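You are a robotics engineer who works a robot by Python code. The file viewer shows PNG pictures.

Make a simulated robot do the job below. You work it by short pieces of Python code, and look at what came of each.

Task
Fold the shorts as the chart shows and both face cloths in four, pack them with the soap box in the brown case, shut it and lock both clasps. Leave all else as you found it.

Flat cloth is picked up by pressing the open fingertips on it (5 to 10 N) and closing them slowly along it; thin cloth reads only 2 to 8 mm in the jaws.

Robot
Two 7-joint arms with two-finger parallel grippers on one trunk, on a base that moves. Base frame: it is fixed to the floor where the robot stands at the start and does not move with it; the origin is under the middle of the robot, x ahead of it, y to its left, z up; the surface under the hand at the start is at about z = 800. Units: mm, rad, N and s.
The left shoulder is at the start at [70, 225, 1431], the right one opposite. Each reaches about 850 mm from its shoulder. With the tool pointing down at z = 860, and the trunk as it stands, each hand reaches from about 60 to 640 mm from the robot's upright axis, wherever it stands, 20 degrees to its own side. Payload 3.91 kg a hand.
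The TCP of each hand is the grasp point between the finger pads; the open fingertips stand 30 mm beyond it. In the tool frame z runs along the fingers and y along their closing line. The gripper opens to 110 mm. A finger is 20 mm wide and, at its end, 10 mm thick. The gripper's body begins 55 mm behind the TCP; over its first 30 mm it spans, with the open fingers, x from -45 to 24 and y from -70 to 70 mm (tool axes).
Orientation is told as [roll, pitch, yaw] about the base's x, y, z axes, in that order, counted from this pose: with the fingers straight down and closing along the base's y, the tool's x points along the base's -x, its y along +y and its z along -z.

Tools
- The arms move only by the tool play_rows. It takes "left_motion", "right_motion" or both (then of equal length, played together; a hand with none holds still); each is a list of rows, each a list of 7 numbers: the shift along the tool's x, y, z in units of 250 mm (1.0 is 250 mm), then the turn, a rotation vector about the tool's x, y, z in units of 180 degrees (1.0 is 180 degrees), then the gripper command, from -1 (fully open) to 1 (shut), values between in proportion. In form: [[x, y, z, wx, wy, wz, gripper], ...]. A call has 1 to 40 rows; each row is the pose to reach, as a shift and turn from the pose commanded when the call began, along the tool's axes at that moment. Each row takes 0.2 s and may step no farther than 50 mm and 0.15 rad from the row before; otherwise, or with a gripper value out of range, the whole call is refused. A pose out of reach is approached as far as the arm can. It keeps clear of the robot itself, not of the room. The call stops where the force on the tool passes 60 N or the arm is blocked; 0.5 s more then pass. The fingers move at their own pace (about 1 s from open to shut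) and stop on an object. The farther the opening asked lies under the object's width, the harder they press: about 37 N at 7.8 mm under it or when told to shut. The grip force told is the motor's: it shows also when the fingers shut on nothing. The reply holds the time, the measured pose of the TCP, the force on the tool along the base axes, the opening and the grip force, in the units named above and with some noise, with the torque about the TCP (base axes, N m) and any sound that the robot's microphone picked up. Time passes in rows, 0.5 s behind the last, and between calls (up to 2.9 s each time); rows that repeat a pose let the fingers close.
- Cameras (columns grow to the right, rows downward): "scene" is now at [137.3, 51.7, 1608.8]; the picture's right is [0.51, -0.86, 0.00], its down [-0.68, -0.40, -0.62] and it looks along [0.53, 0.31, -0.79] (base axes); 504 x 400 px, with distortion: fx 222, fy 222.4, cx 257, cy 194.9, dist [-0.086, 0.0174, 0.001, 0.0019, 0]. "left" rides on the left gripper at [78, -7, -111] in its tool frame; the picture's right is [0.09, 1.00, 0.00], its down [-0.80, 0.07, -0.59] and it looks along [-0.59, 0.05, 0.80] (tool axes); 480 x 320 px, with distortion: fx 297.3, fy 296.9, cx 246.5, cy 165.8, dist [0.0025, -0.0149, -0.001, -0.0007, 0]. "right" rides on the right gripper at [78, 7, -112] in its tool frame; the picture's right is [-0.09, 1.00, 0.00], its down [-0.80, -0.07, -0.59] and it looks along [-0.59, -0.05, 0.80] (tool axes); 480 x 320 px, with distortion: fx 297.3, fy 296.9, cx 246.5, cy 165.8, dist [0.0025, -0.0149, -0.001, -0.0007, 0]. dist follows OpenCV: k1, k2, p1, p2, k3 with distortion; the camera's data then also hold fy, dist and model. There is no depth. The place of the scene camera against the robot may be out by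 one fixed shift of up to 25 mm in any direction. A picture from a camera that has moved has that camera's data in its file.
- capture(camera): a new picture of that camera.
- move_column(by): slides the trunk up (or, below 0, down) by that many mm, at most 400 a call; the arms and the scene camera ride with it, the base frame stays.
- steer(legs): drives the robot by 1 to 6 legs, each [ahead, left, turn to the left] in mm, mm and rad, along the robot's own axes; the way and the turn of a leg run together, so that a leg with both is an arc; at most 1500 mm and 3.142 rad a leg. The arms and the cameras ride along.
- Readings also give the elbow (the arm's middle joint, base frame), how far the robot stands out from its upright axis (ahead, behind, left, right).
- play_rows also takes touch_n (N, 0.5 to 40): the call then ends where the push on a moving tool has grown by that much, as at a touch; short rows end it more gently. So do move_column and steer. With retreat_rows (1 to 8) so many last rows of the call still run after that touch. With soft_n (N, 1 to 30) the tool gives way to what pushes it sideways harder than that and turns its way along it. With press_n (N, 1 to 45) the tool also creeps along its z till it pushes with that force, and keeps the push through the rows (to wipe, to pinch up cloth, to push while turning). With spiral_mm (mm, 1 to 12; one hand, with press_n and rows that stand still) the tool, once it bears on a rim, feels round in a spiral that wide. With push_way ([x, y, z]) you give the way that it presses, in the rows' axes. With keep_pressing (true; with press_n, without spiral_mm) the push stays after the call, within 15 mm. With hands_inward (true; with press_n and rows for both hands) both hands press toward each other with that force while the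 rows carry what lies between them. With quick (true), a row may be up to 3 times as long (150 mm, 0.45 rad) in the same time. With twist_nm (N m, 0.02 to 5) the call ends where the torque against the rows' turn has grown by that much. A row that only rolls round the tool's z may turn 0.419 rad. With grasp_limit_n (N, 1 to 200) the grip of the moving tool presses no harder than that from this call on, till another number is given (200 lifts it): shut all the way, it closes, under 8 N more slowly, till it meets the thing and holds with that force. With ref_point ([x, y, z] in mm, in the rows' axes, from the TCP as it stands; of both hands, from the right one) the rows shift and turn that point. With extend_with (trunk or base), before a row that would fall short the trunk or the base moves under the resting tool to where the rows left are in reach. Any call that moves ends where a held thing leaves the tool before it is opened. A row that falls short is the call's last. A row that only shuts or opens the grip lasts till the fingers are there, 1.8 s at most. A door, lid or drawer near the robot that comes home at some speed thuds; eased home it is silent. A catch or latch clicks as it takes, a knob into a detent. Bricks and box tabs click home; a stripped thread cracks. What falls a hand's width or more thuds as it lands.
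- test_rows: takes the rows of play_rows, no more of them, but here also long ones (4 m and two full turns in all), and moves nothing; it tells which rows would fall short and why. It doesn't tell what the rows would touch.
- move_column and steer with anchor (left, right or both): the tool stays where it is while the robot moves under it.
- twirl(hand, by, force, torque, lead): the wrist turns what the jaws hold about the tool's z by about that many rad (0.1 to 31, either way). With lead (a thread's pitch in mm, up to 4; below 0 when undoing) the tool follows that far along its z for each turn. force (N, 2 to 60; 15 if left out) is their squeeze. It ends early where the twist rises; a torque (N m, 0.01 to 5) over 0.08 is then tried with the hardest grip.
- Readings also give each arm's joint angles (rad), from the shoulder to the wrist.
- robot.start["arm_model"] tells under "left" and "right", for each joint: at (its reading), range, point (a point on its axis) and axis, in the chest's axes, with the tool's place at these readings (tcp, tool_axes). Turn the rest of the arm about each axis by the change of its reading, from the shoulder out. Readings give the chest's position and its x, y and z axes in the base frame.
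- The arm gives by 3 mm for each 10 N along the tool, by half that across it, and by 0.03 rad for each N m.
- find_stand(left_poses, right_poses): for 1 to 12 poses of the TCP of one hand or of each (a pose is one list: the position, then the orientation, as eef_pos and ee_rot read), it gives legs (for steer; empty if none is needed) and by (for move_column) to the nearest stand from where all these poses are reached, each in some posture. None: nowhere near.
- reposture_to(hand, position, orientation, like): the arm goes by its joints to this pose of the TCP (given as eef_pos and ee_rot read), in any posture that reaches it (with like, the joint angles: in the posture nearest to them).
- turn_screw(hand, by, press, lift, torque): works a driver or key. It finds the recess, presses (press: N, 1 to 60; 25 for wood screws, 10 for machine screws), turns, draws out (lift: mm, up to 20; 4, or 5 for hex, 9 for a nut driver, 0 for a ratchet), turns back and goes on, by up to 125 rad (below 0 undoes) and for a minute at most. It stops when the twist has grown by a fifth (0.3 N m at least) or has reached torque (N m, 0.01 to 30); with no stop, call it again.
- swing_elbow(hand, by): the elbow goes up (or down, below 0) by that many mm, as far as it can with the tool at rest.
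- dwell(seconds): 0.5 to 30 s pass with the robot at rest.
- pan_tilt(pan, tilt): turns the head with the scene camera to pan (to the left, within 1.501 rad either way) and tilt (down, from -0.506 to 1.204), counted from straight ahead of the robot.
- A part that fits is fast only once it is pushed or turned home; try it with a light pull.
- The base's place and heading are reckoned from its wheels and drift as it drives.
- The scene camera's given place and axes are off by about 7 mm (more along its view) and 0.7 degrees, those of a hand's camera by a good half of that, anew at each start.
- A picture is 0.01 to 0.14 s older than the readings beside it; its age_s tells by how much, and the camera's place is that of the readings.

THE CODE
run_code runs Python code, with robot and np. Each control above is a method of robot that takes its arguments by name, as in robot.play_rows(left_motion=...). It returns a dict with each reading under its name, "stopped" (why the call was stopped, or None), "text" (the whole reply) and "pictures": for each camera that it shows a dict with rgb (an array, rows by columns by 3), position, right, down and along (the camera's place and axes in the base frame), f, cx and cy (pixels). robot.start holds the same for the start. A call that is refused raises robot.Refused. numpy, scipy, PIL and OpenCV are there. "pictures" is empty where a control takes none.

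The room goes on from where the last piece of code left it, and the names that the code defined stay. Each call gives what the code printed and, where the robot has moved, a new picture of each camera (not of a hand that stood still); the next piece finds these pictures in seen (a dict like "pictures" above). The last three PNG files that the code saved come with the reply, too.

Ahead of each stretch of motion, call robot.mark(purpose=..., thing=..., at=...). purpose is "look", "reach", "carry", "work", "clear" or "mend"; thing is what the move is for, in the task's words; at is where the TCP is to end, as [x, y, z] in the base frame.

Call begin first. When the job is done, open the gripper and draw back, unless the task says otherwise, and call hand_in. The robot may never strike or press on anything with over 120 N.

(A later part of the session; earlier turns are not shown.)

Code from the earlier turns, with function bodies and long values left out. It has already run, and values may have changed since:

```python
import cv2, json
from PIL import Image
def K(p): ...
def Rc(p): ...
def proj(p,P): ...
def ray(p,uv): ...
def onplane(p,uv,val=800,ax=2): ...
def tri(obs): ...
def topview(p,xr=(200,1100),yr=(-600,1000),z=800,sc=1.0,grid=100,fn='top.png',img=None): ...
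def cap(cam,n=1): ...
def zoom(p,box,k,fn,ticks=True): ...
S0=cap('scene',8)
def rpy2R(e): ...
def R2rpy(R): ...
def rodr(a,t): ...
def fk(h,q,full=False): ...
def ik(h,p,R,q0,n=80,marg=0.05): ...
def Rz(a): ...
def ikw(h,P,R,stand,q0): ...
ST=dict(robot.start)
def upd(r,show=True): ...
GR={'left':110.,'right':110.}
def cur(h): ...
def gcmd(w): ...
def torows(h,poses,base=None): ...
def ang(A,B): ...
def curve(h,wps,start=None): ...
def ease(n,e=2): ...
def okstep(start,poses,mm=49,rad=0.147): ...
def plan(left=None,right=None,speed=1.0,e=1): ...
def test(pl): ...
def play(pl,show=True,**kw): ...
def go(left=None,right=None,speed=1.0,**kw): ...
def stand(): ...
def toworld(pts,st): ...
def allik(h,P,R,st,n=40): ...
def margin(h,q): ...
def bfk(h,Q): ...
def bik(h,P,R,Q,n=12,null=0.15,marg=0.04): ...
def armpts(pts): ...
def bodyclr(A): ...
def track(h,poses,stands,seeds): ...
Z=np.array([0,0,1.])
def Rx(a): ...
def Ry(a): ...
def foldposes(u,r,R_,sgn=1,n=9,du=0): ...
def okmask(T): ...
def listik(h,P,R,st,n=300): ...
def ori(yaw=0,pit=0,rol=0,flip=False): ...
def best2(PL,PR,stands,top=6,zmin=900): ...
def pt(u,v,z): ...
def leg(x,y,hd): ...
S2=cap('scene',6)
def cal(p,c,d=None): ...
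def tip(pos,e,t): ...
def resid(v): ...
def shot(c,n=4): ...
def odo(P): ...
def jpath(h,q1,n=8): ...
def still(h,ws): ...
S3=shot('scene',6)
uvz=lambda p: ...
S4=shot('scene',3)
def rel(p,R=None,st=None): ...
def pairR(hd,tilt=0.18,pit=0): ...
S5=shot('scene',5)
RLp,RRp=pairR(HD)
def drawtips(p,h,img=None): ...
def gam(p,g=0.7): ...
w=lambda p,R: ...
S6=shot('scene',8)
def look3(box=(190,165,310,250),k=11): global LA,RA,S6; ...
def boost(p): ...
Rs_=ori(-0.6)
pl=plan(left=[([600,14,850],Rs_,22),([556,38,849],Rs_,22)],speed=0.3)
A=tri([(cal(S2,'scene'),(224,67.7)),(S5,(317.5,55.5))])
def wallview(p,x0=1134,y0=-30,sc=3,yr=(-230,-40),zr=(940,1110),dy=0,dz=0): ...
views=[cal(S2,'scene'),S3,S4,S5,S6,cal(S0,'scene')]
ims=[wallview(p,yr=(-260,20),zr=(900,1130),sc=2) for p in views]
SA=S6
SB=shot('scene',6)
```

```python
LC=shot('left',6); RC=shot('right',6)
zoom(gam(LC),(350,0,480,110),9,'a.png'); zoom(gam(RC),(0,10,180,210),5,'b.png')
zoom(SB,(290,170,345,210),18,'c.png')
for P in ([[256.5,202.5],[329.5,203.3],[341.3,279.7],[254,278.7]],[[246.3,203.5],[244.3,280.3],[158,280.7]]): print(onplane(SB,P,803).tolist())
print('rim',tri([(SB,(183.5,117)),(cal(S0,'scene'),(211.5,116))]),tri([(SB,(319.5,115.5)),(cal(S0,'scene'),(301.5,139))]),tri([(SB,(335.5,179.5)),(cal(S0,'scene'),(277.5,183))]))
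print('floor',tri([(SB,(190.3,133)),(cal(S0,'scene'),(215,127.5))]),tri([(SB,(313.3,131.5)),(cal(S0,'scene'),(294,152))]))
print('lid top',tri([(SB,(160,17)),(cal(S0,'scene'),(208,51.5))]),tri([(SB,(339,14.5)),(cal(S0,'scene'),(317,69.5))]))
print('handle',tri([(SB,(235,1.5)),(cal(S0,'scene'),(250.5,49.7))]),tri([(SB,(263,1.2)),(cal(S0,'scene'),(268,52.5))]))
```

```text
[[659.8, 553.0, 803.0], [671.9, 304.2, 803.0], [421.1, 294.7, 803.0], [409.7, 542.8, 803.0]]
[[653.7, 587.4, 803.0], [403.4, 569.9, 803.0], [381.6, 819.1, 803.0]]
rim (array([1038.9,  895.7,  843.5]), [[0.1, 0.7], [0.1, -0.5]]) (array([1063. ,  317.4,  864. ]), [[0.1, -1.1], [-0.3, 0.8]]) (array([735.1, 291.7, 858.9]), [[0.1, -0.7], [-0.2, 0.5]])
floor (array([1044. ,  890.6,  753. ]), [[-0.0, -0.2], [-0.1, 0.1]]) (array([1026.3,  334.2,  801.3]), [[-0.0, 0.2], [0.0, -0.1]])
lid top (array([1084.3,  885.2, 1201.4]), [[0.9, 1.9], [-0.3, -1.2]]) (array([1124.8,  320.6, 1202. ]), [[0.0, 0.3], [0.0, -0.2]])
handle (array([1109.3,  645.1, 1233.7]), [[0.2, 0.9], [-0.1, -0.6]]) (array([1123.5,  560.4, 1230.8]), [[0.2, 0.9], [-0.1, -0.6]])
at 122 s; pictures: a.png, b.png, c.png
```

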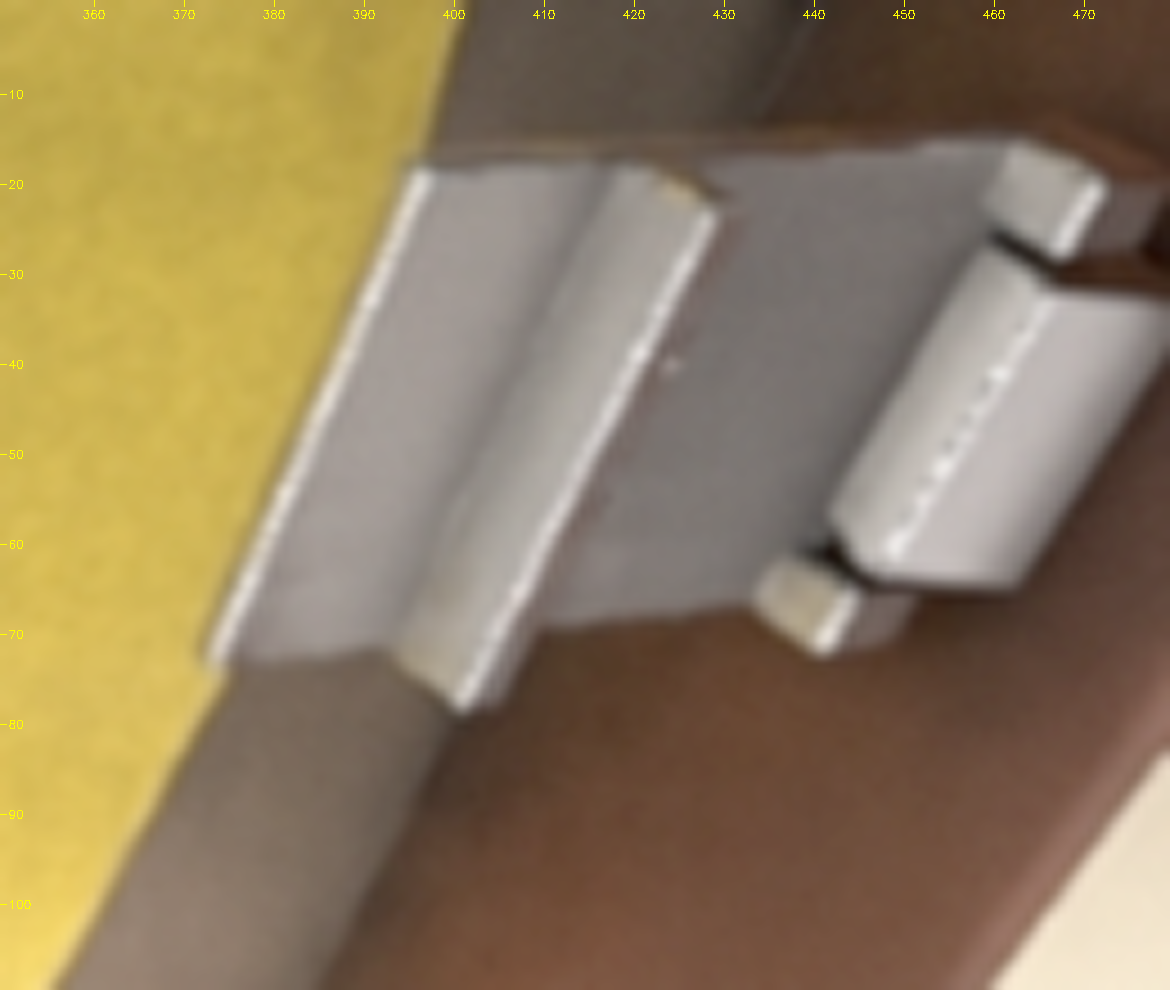

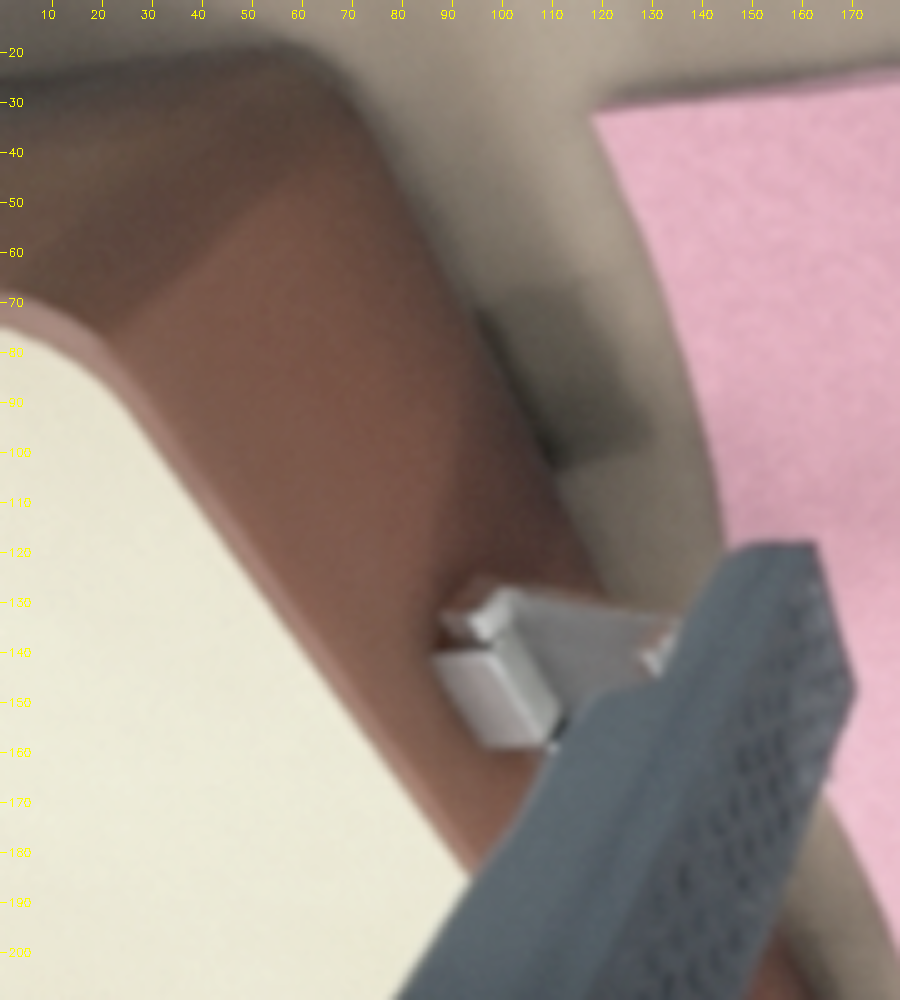

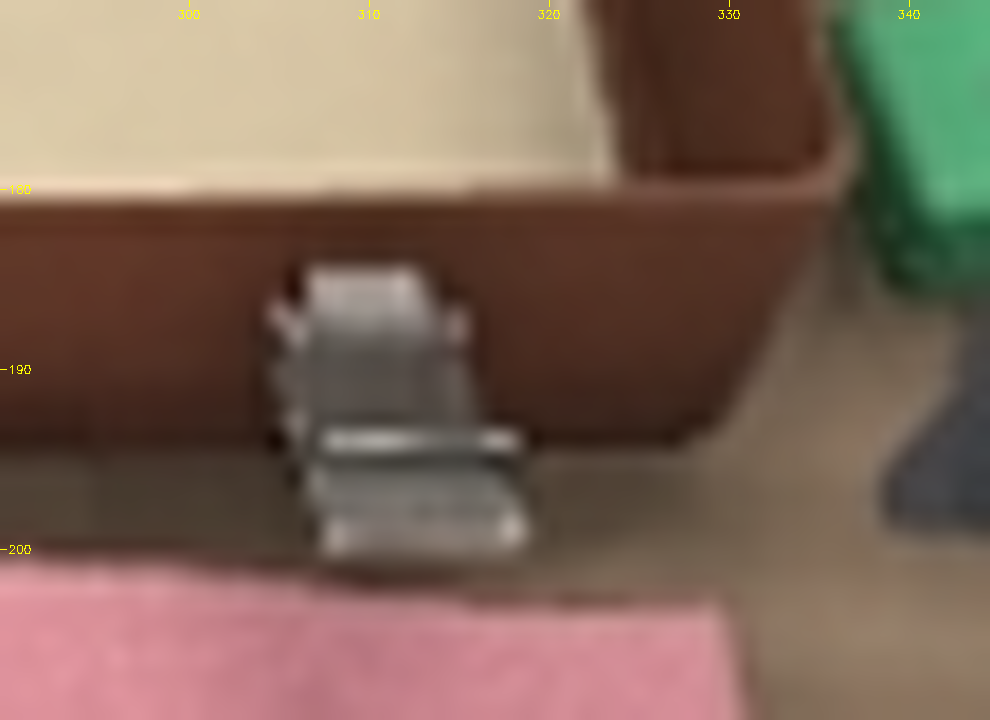

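```python
def tw(tip_,R,w=None): return (np.array(tip_,float)-30*R[:,2],R,w)
def tipof(h): p,R=cur(h); return p+30*R[:,2]
def press(hs,f=7,n=5):
    return upd(robot.play_rows(**{h+'_motion':still(h,[GR[h]]*n) for h in hs},press_n=f))
def pinch(hs,ws,f=7):
    r=upd(robot.play_rows(**{h+'_motion':still(h,ws) for h in hs},press_n=f))
    for h in hs: GR[h]=0
    return r
topview(RC,fn='a.png',sc=2.5,yr=(260,600),xr=(380,720),z=803,grid=20)
HDp=0.04
A_L,A_R=pairR(HDp,0.12)
pkL=np.array([541.5,501,0]); pkR=np.array([547.,339,0])
wl=[tw(pkL+[0,25,880],A_L,50),tw(pkL+Z*806,A_L,50)]; wr=[tw(pkR+[0,-5,880],A_R,50),tw(pkR+Z*806,A_R,50)]
pl=plan(left=wl,right=wr,speed=0.8); t=test(pl)
B_L,B_R=pairR(HDp,0.12,-0.6)
t=test(plan(left=wl+[tw(pkL+[65,0,912],A_L),tw(pkL+[-85,0,822],B_L)],right=wr+[tw(pkR+[65,0,912],A_R),tw(pkR+[-85,0,822],B_R)]))
```

```text
test(10 rows): every row is in reach
test(23 rows): every row is in reach
at 122 s; pictures: scene, a.png
```

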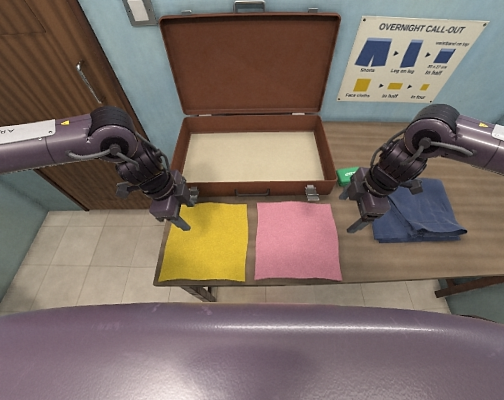

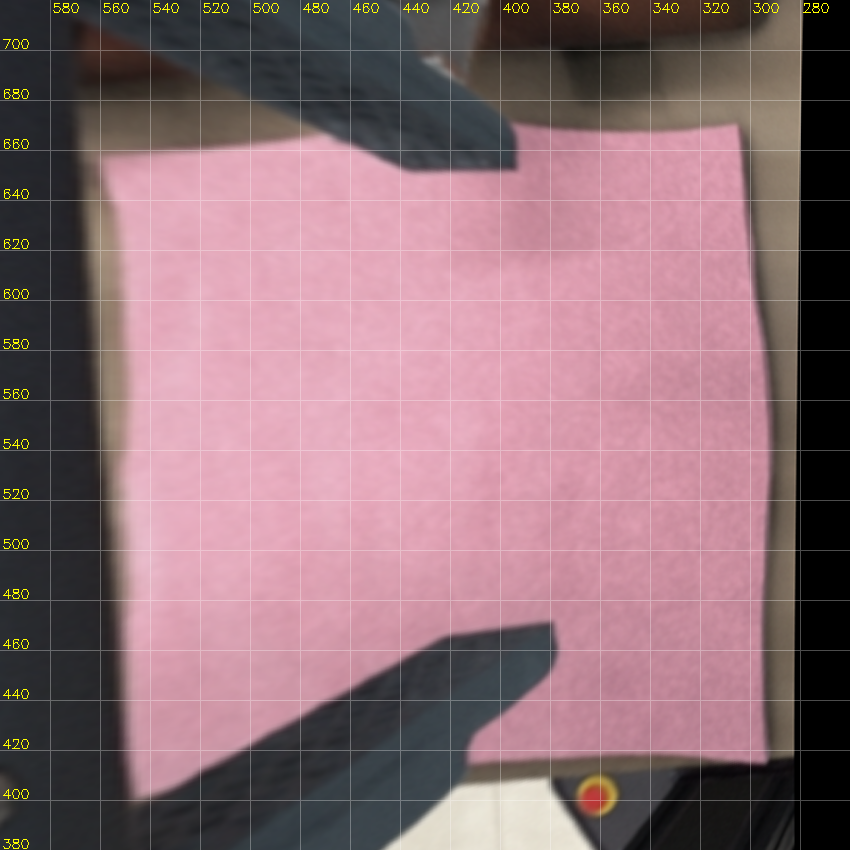

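```python
pkL=np.array([537.,502,0]); pkR=np.array([543.5,339,0])
wl=[tw(pkL+[0,25,880],A_L,50),tw(pkL+Z*805,A_L,50)]; wr=[tw(pkR+[0,-5,880],A_R,50),tw(pkR+Z*805,A_R,50)]
robot.mark(purpose="reach",thing="pink face cloth",at=(pkL+Z*832).tolist())
go(left=wl,right=wr,speed=0.8)
r=press(['left','right'],7,6)
```

```text
t 125.6 stopped: None | base [138.6, 519.2, 0.076] chest z 1291.0
   left [537.1, 506.6, 835.1] [-0.004, -0.119, -1.525] F [-2.4, 2.0, 0.7] w 49.8 0.0 elb [481.0, 792.0, 1223.0]
   right [543.8, 336.5, 835.5] [0.002, -0.12, 1.614] F [-0.9, 0.8, 1.0] w 49.9 0.1 elb [425.0, 84.0, 1239.0]
   > left joints allow a turn about the tool's z of: [4.712, -1.92]
   > right joints allow a turn about the tool's z of: [2.269, -4.014]
   > stops so far: 1
t 127.0 stopped: None | base [138.6, 519.2, 0.076] chest z 1291.0
   left [537.1, 506.3, 834.2] [-0.002, -0.117, -1.527] F [-2.7, 2.3, 7.2] w 49.8 0.0 elb [481.0, 790.0, 1223.0]
   right [543.8, 336.7, 833.8] [0.0, -0.119, 1.614] F [-0.6, -1.3, 6.5] w 49.9 0.0 elb [426.0, 85.0, 1238.0]
   > left joints allow a turn about the tool's z of: [4.712, -2.094]
   > right joints allow a turn about the tool's z of: [2.269, -4.014]
   > stops so far: 1
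at 127 s; pictures: scene, right, left
```

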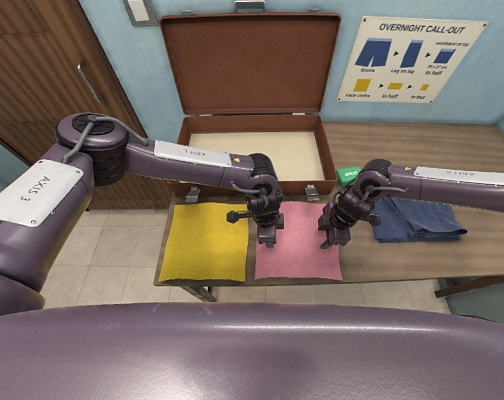

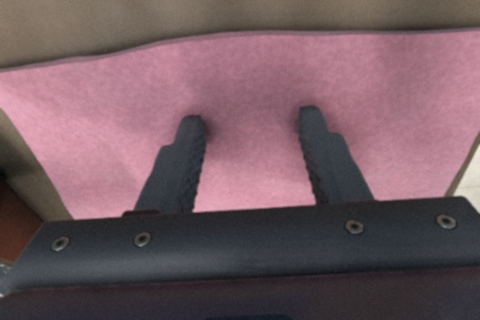

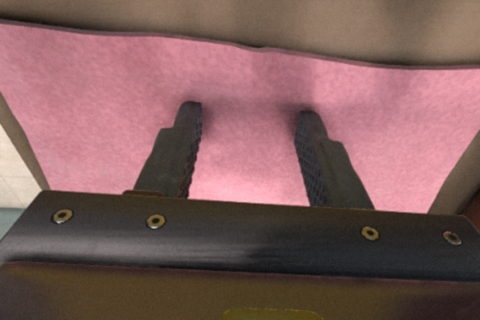

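```python
r=pinch(['left','right'],[38,26,14,0])
robot.mark(purpose="work",thing="pink face cloth, in half",at=[440,500,847])
tl,tr=tipof('left'),tipof('right')
dU=np.array([np.cos(HDp),np.sin(HDp),0])
w=lambda t,R:[tw(t+Z*60,R,0),tw(t+Z*108+dU*20,R,0),tw(t+Z*115+dU*58,R,0)]
go(left=w(tl,A_L),right=w(tr,A_R),speed=0.45)
look3((230,150,360,290),8)
```

```text
t 130.2 stopped: None | base [138.6, 519.2, 0.076] chest z 1291.0
   left [536.9, 505.8, 834.1] [0.002, -0.122, -1.529] F [-2.6, 1.8, 7.2] w 4.3 37.2 elb [481.0, 792.0, 1222.0]
   right [544.1, 337.1, 834.4] [0.0, -0.124, 1.613] F [-0.5, -0.2, 8.0] w 4.5 37.0 elb [425.0, 84.0, 1238.0]
   > left joints allow a turn about the tool's z of: [4.712, -2.094]
   > right joints allow a turn about the tool's z of: [2.269, -4.014]
   > stops so far: 1
t 132.3 stopped: None | base [138.6, 519.2, 0.076] chest z 1291.3
   left [594.9, 508.2, 946.9] [0.0, -0.124, -1.529] F [-0.7, 1.3, -1.6] w 4.3 36.4 elb [488.0, 800.0, 1285.0]
   right [601.3, 339.1, 947.7] [0.004, -0.119, 1.613] F [-0.7, 1.0, 1.4] w 4.2 36.7 elb [434.0, 86.0, 1284.1]
   > left joints allow a turn about the tool's z of: [4.887, -1.745]
   > right joints allow a turn about the tool's z of: [2.094, -4.014]
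   > stops so far: 1
at 133 s; pictures: scene, right, left, a.png, b.png, c.png
```

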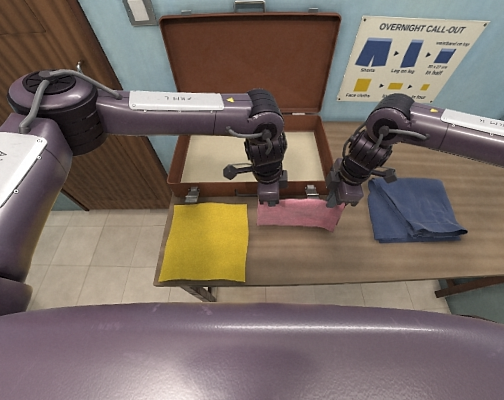

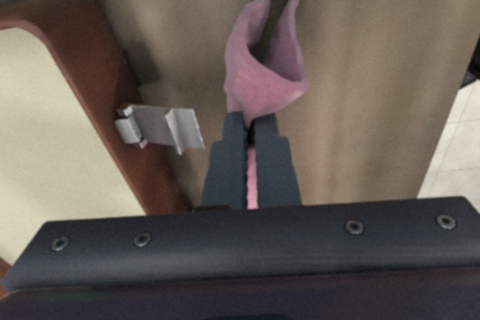

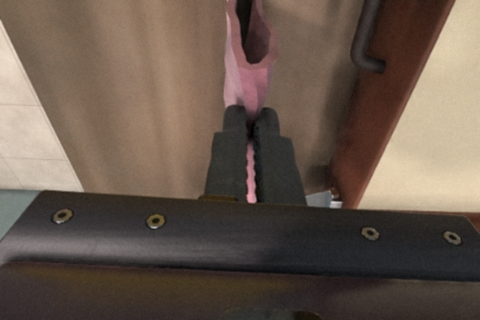

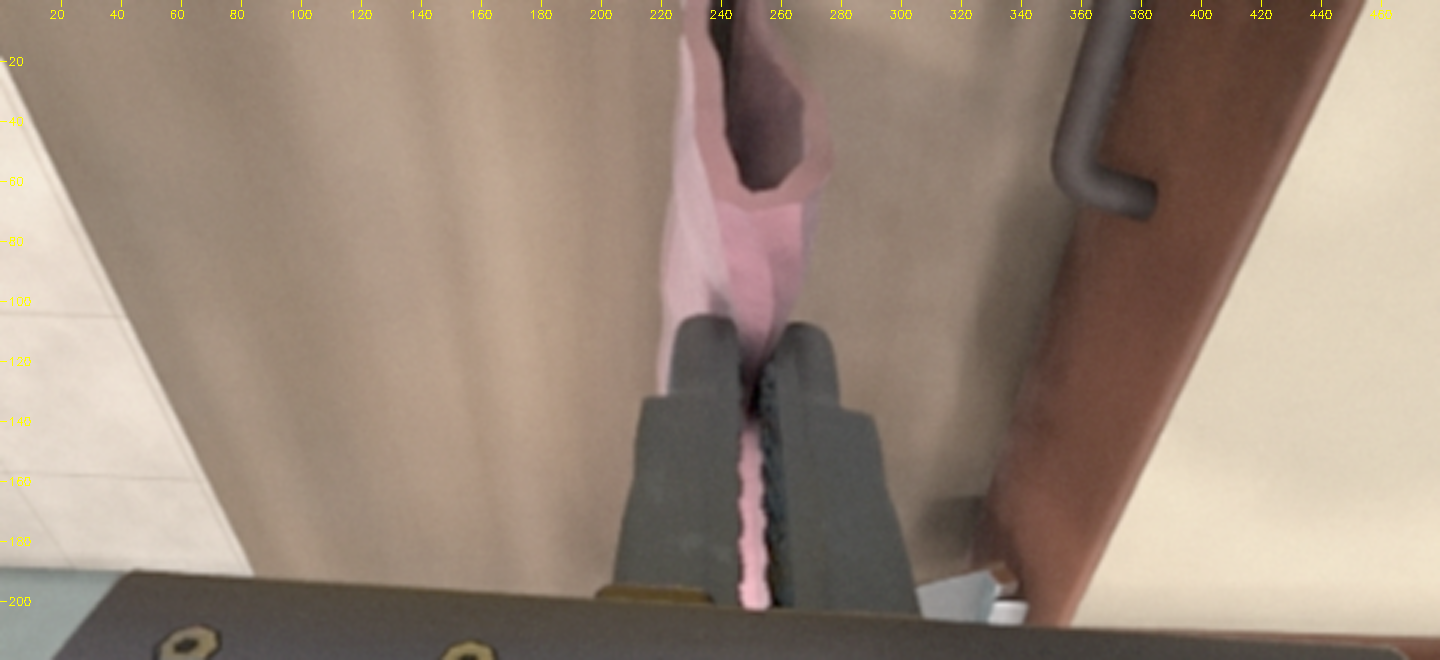

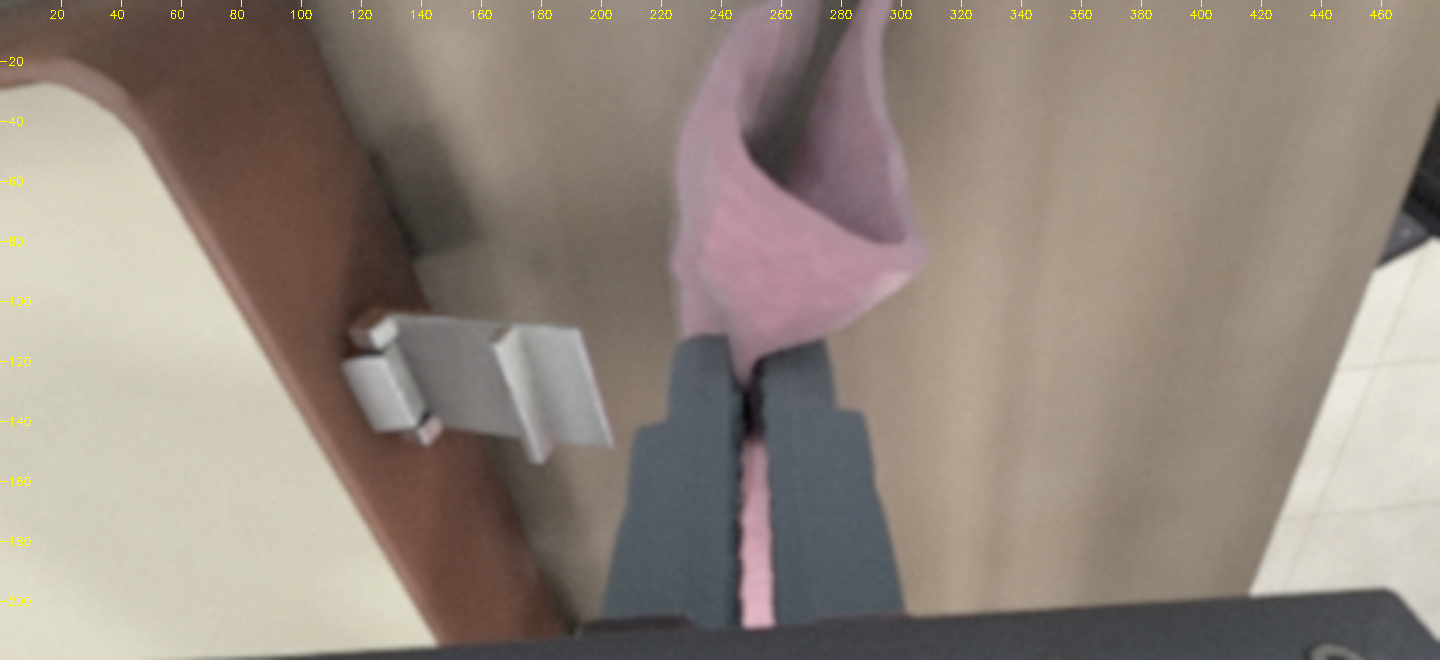

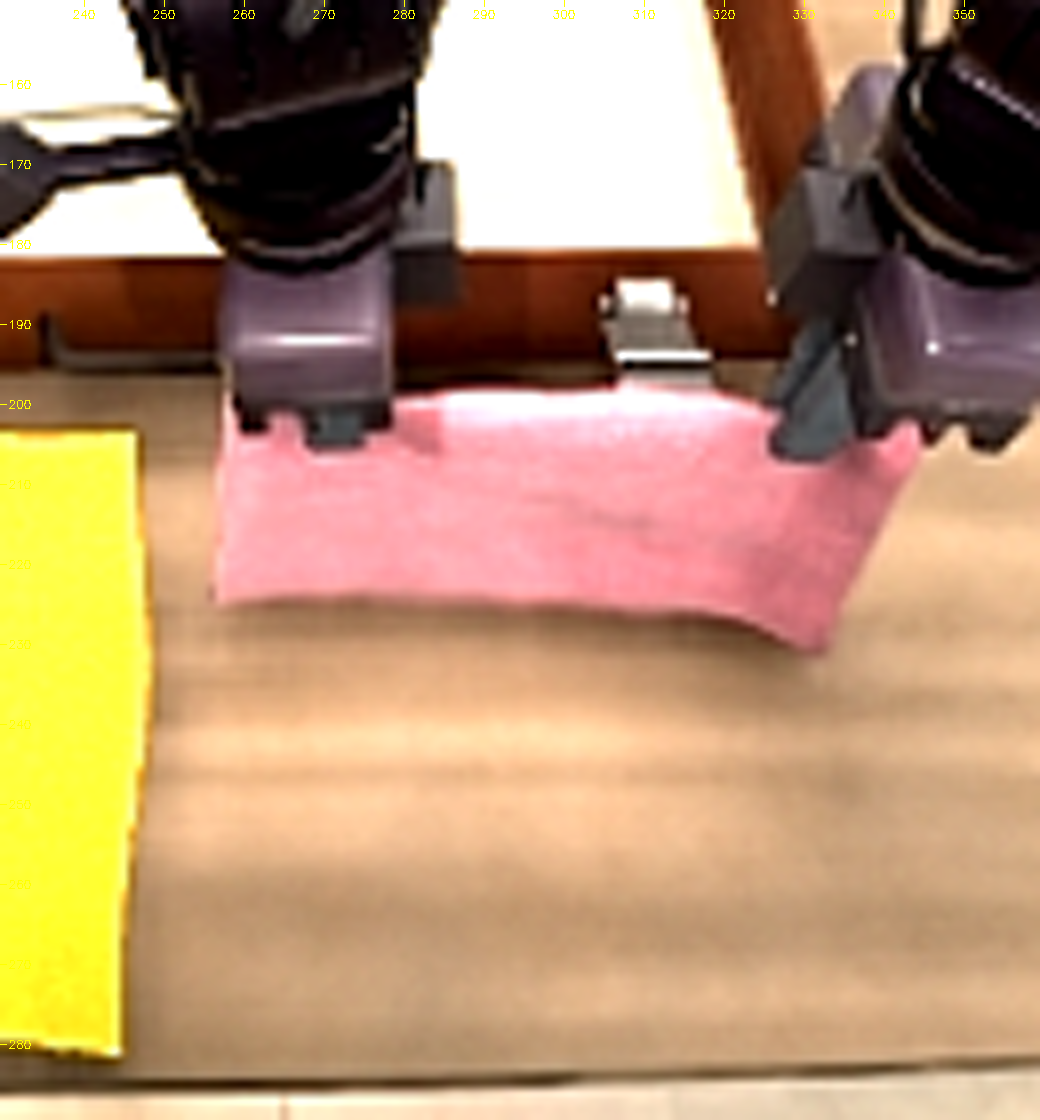

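```python
def laypath(t,d,Rf,z0=800,run=150):
    # t: fingertip now, d: direction of travel, Rf(pitch): orientation
    b=np.r_[t[:2],z0]
    return [tw(b+d*run*0.22+Z*(t[2]-z0-14),Rf(0.05),0),tw(b+d*run*0.47+Z*(t[2]-z0-36),Rf(0.2),0),tw(b+d*run*0.75+Z*50,Rf(0.42),0),tw(b+d*run+Z*23,Rf(0.6),0)]
wl=laypath(tipof('left'),-dU,lambda a:pairR(HDp,0.12,-a)[0]); wr=laypath(tipof('right'),-dU,lambda a:pairR(HDp,0.12,-a)[1])
pl=plan(left=wl,right=wr,speed=0.42); t=test(pl)
if 'every row' in t['text']:
    play(pl); look3((230,170,370,300),8)
```

```text
test(11 rows): every row is in reach
t 137.5 stopped: None | base [138.6, 519.2, 0.076] chest z 1291.2
   left [427.6, 501.8, 847.5] [0.599, -0.093, -1.602] F [-0.9, 1.9, -1.6] w 4.2 37.2 elb [473.0, 716.0, 1191.0]
   right [434.5, 332.9, 846.1] [-0.604, -0.096, 1.672] F [0.4, 0.4, 0.1] w 4.2 37.4 elb [320.0, 29.0, 1207.0]
   > left joints allow a turn about the tool's z of: [1.047, -4.887]
   > right joints allow a turn about the tool's z of: [3.491, -2.618]
   > stops so far: 1
at 137 s; pictures: scene, right, left, a.png, b.png, c.png
```

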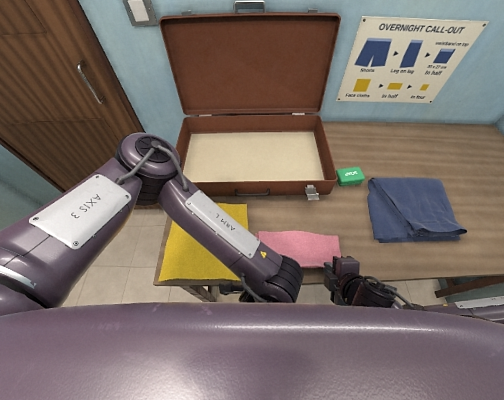

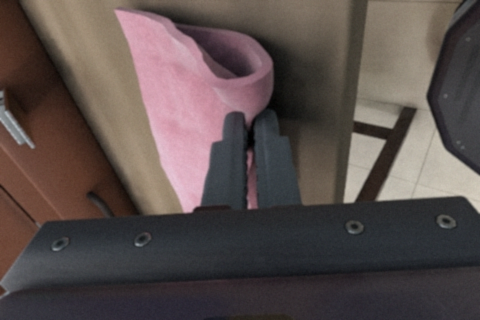

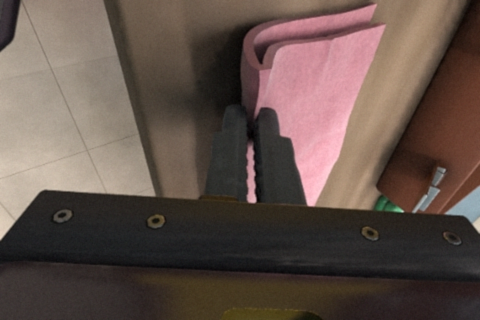

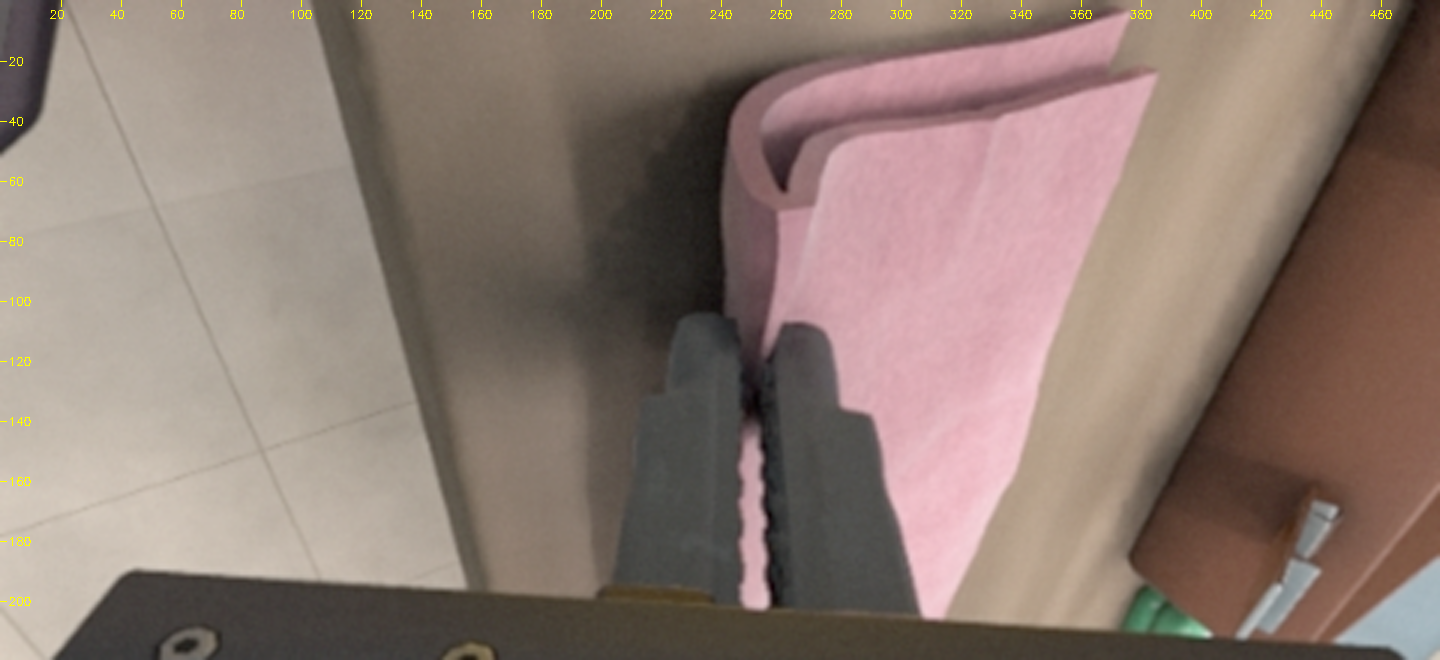

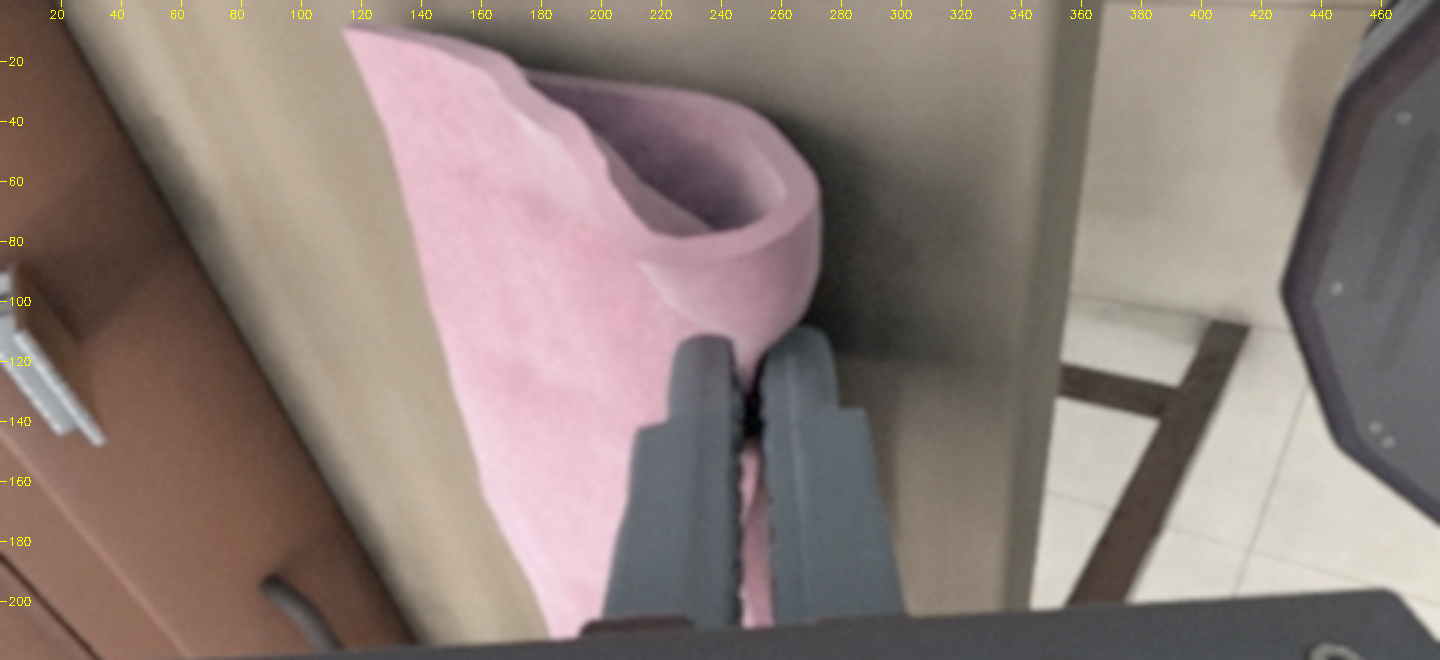

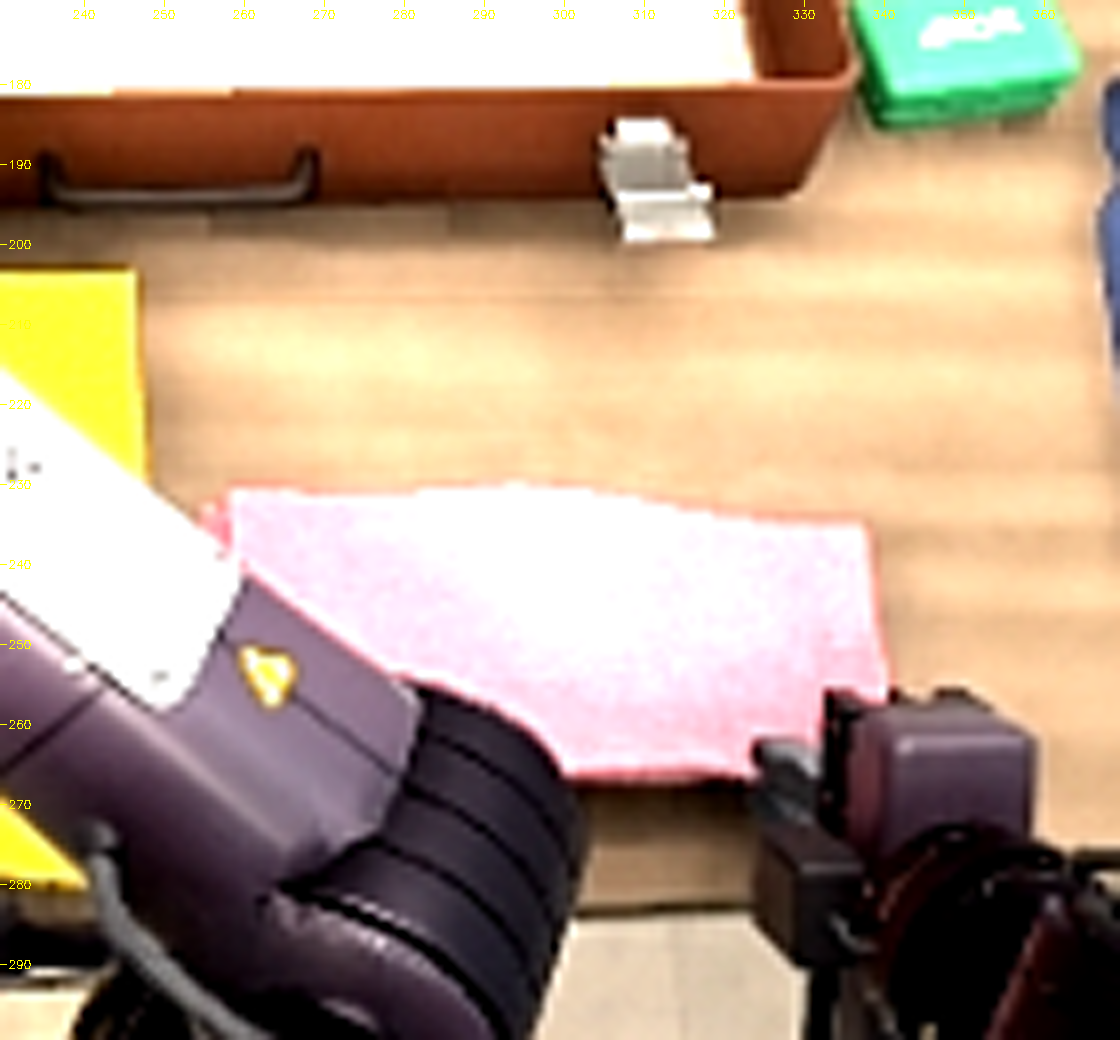

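```python
HDy=0.07; dY=np.array([np.cos(HDy),np.sin(HDy),0])
Y_L,Y_R=pairR(HDy,0.12)
ykL=np.array([513.,782,0]); ykR=np.array([524.,619,0])
(pL,RLc),(pR,RRc)=cur('left'),cur('right')
wl=[(pL-RLc[:,2]*35,RLc,36),tw([455,560,890],pairR(HDy,0.12,-0.35)[0],50),tw(ykL+[-5,-10,875],Y_L,50),tw(ykL+Z*805,Y_L,50)]
wr=[(pR-RRc[:,2]*35,RRc,36),tw([462,392,890],pairR(HDy,0.12,-0.35)[1],50),tw(ykR+[-5,-10,875],Y_R,50),tw(ykR+Z*805,Y_R,50)]
t=test(plan(left=wl,right=wr))
ex=lambda k,i:[tw(k+dY*66+Z*917,pairR(HDy,0.12)[i],0)]+laypath(k+dY*66+Z*917,-dY,lambda a:pairR(HDy,0.12,-a)[i])
t=test(plan(left=wl+ex(ykL,0),right=wr+ex(ykR,1)))
```

```text
test(12 rows): every row is in reach
test(24 rows): left hand would fall short: row 17, 20, 21, 22, 23, 24 (row 17: joint 6 at its end (1 is at the shoulder); short by 10.0 mm and 0.0 rad; another posture of the arm reaches the last pose; with extend_with the robot looks for a place from which the rows are in reach)
at 137 s; pictures: scene
```

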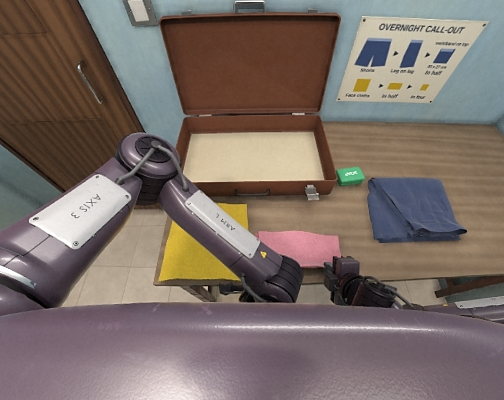

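```python
print(ST['left_joint angles'],ST['right_joint angles'])
robot.mark(purpose="clear",thing="pink face cloth",at=[480,560,920])
play({'left':[(pL,RLc,36)],'right':[(pR,RRc,36)]},show=False)
wl=[(pL-RLc[:,2]*35,RLc,36),tw([470,560,890],pairR(HDy,0.12,-0.35)[0],50),tw([540,640,900],Y_L,50)]
wr=[(pR-RRc[:,2]*35,RRc,36),tw([477,392,890],pairR(HDy,0.12,-0.35)[1],50),tw([551,477,900],Y_R,50)]
pl=plan(left=wl,right=wr,speed=0.9); t=test(pl)
play(pl); print(ST['left_joint angles'],ST['right_joint angles'])
```

```text
[1.262, -0.129, -2.189, 1.902, -1.353, -1.058, 2.115] [0.843, 1.239, -2.265, 2.297, 0.702, -0.852, -0.346]
test(7 rows): every row is in reach
t 143.4 stopped: None | base [138.5, 519.2, 0.076] chest z 1291.0
   left [540.6, 644.6, 929.6] [0.004, -0.117, -1.501] F [-2.6, 0.6, 0.0] w 50.2 0.1 elb [201.0, 717.0, 993.0]
   right [550.9, 475.6, 929.7] [-0.002, -0.115, 1.644] F [-1.5, 1.5, 1.2] w 50.2 0.1 elb [493.0, 172.0, 1255.0]
   > left joints allow a turn about the tool's z of: [0.349, -0.698]
   > right joints allow a turn about the tool's z of: [1.745, -4.538]
   > stops so far: 1
[-0.042, -0.098, -0.269, 2.004, 0.021, -1.953, -1.33] [1.445, 0.585, -1.752, 1.885, -1.25, -0.15, 1.274]
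at 143 s; pictures: scene, right, left
```

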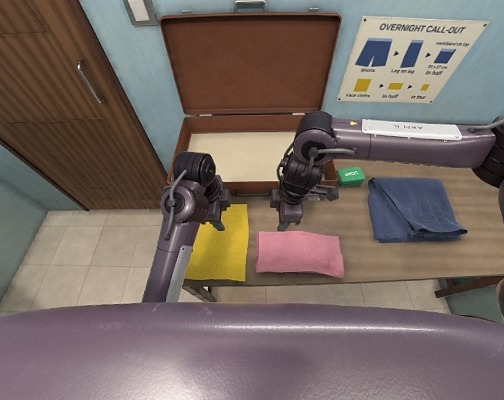

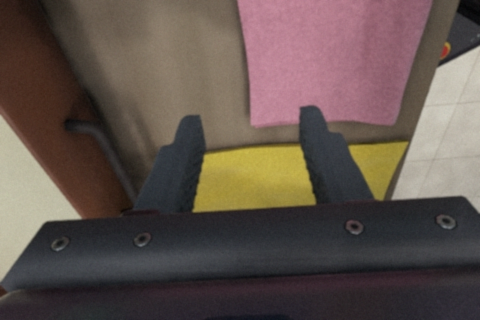

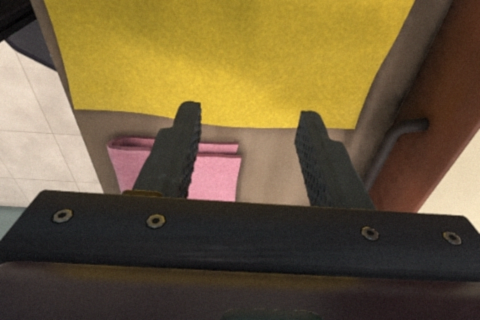

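```python
LA=shot('left'); topview(LA,fn='a.png',sc=2.5,yr=(480,760),xr=(370,700),z=803,grid=20)
wl=[tw(ykL+[0,-15,865],Y_L,50),tw(ykL+Z*805,Y_L,50)]
wr=[tw(ykR+[0,-15,865],Y_R,50),tw(ykR+Z*805,Y_R,50)]
def ex(k,i,p0=0.25):
    Rf=lambda a:pairR(HDy,0.12,-a)[i]
    b=np.r_[k[:2],0]
    up=[tw(b+Z*862,Rf(p0*0.4),0),tw(b+Z*910+dY*20,Rf(p0*0.9),0),tw(b+Z*917+dY*60,Rf(p0),0)]
    return up,laypath(b+dY*60+Z*917,-dY,lambda a:Rf(p0+(0.6-p0)*a/0.6),run=145)
for p0 in(0.15,0.25,0.35):
    t=test(plan(left=wl+sum(ex(ykL,0,p0),[]),right=wr+sum(ex(ykR,1,p0),[])))
```

```text
test(15 rows): left hand would fall short: row 13, 14, 15 (row 13: the arm would meet the robot's body; short by 38.0 mm and 0.105 rad; another posture of the arm reaches the last pose; with extend_with the robot looks for a place from which the rows are in reach)
test(15 rows): left hand would fall short: row 12, 13, 14, 15 (row 12: the arm would meet the robot's body; short by 8.0 mm and 0.017 rad; another posture of the arm reaches the last pose; with extend_with the robot looks for a place from which the rows are in reach)
test(15 rows): left hand would fall short: row 12, 13, 14, 15 (row 12: the arm would meet the robot's body; short by 29.0 mm and 0.035 rad; another posture of the arm reaches the last pose; with extend_with the robot looks for a place from which the rows are in reach)
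at 143 s; pictures: scene, a.png
```

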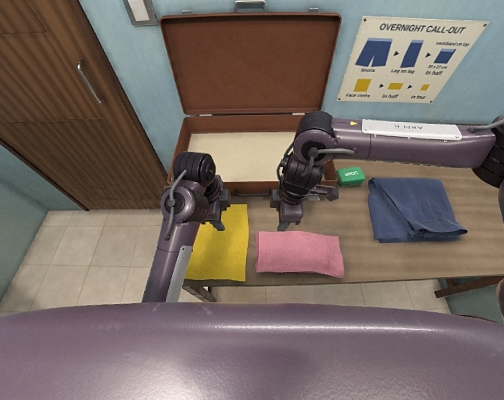

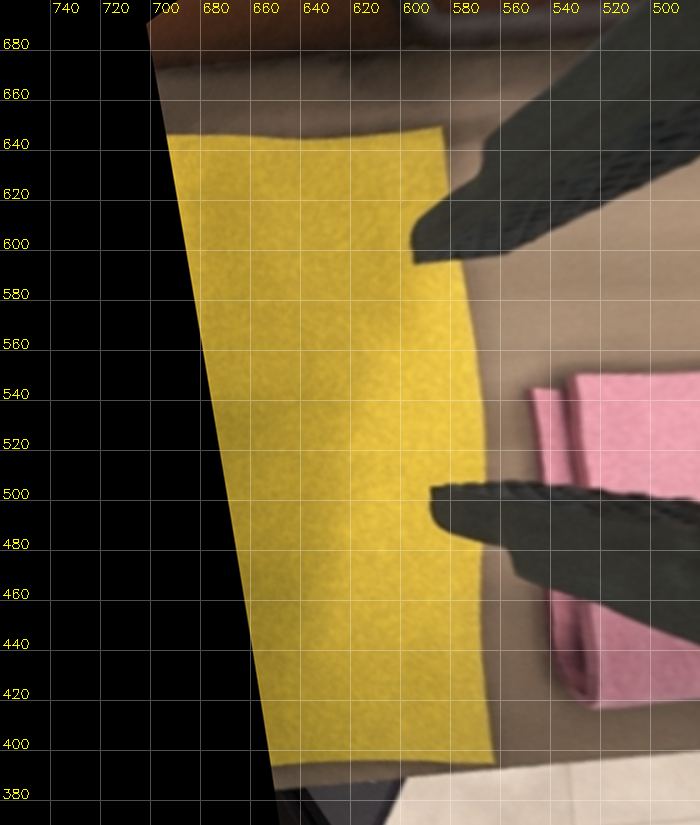

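```python
ykL=np.array([511.,779,0]); ykR=np.array([521.5,616,0])
for sh in([-60,110,0],[-90,130,0]):
    sh=np.array(sh,float)
    wl=[tw(ykL-sh+[0,-5,865],Y_L,50),tw(ykL-sh+Z*805,Y_L,50)]
    wr=[tw(ykR-sh+[0,-5,865],Y_R,50),tw(ykR-sh+Z*805,Y_R,50)]
    for p0 in(0.1,0.2):
        t=test(plan(left=wl+sum(ex(ykL-sh,0,p0),[]),right=wr+sum(ex(ykR-sh,1,p0),[])))
```

```text
test(12 rows): every row is in reach
test(12 rows): every row is in reach
test(13 rows): every row is in reach
test(13 rows): every row is in reach
at 143 s; pictures: scene
```

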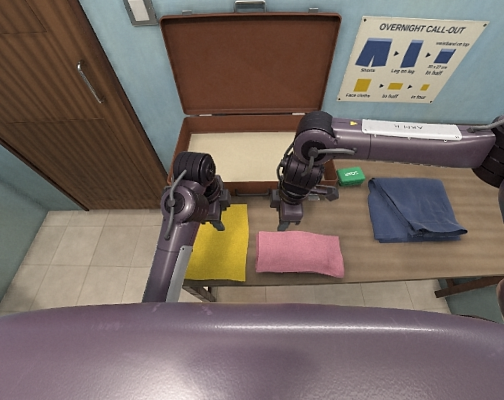

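```python
print('side table',onplane(cal(S0,'scene'),[(33,163),(15,176)],750).tolist(),onplane(cal(S0,'scene'),[(75,205)],0).tolist())
robot.mark(purpose="reach",thing="yellow face cloth",at=(ykL+Z*834).tolist())
x,y,hd=ST['robot x, y, heading']
r=upd(robot.steer(legs=[leg(x-65,y+120,hd)]))
LA=shot('left'); RA=shot('right'); S6=shot('scene')
topview(LA,fn='a.png',sc=2,yr=(500,870),xr=(350,700),z=803,grid=20)
topview(RA,fn='b.png',sc=2,yr=(500,870),xr=(350,700),z=803,grid=20)
topview(S6,fn='c.png',sc=2,yr=(250,870),xr=(350,700),z=803,grid=20)
```

```text
side table [[237.9, 1705.7, 750.0], [121.9, 1693.2, 750.0]] [[245.9, 2116.8, 0.0]]
t 145.2 stopped: None | base [72.7, 636.8, 0.073] chest z 1291.0
   left [474.5, 764.7, 929.2] [0.005, -0.122, -1.499] F [-0.1, 1.1, -0.8] w 50.2 0.1 elb [135.0, 834.0, 993.0]
   right [485.3, 595.1, 929.7] [-0.003, -0.115, 1.646] F [-0.6, 1.0, 0.8] w 50.2 0.0 elb [428.0, 291.0, 1255.0]
   > stops so far: 1
at 145 s; pictures: scene, right, left, a.png, b.png, c.png
```

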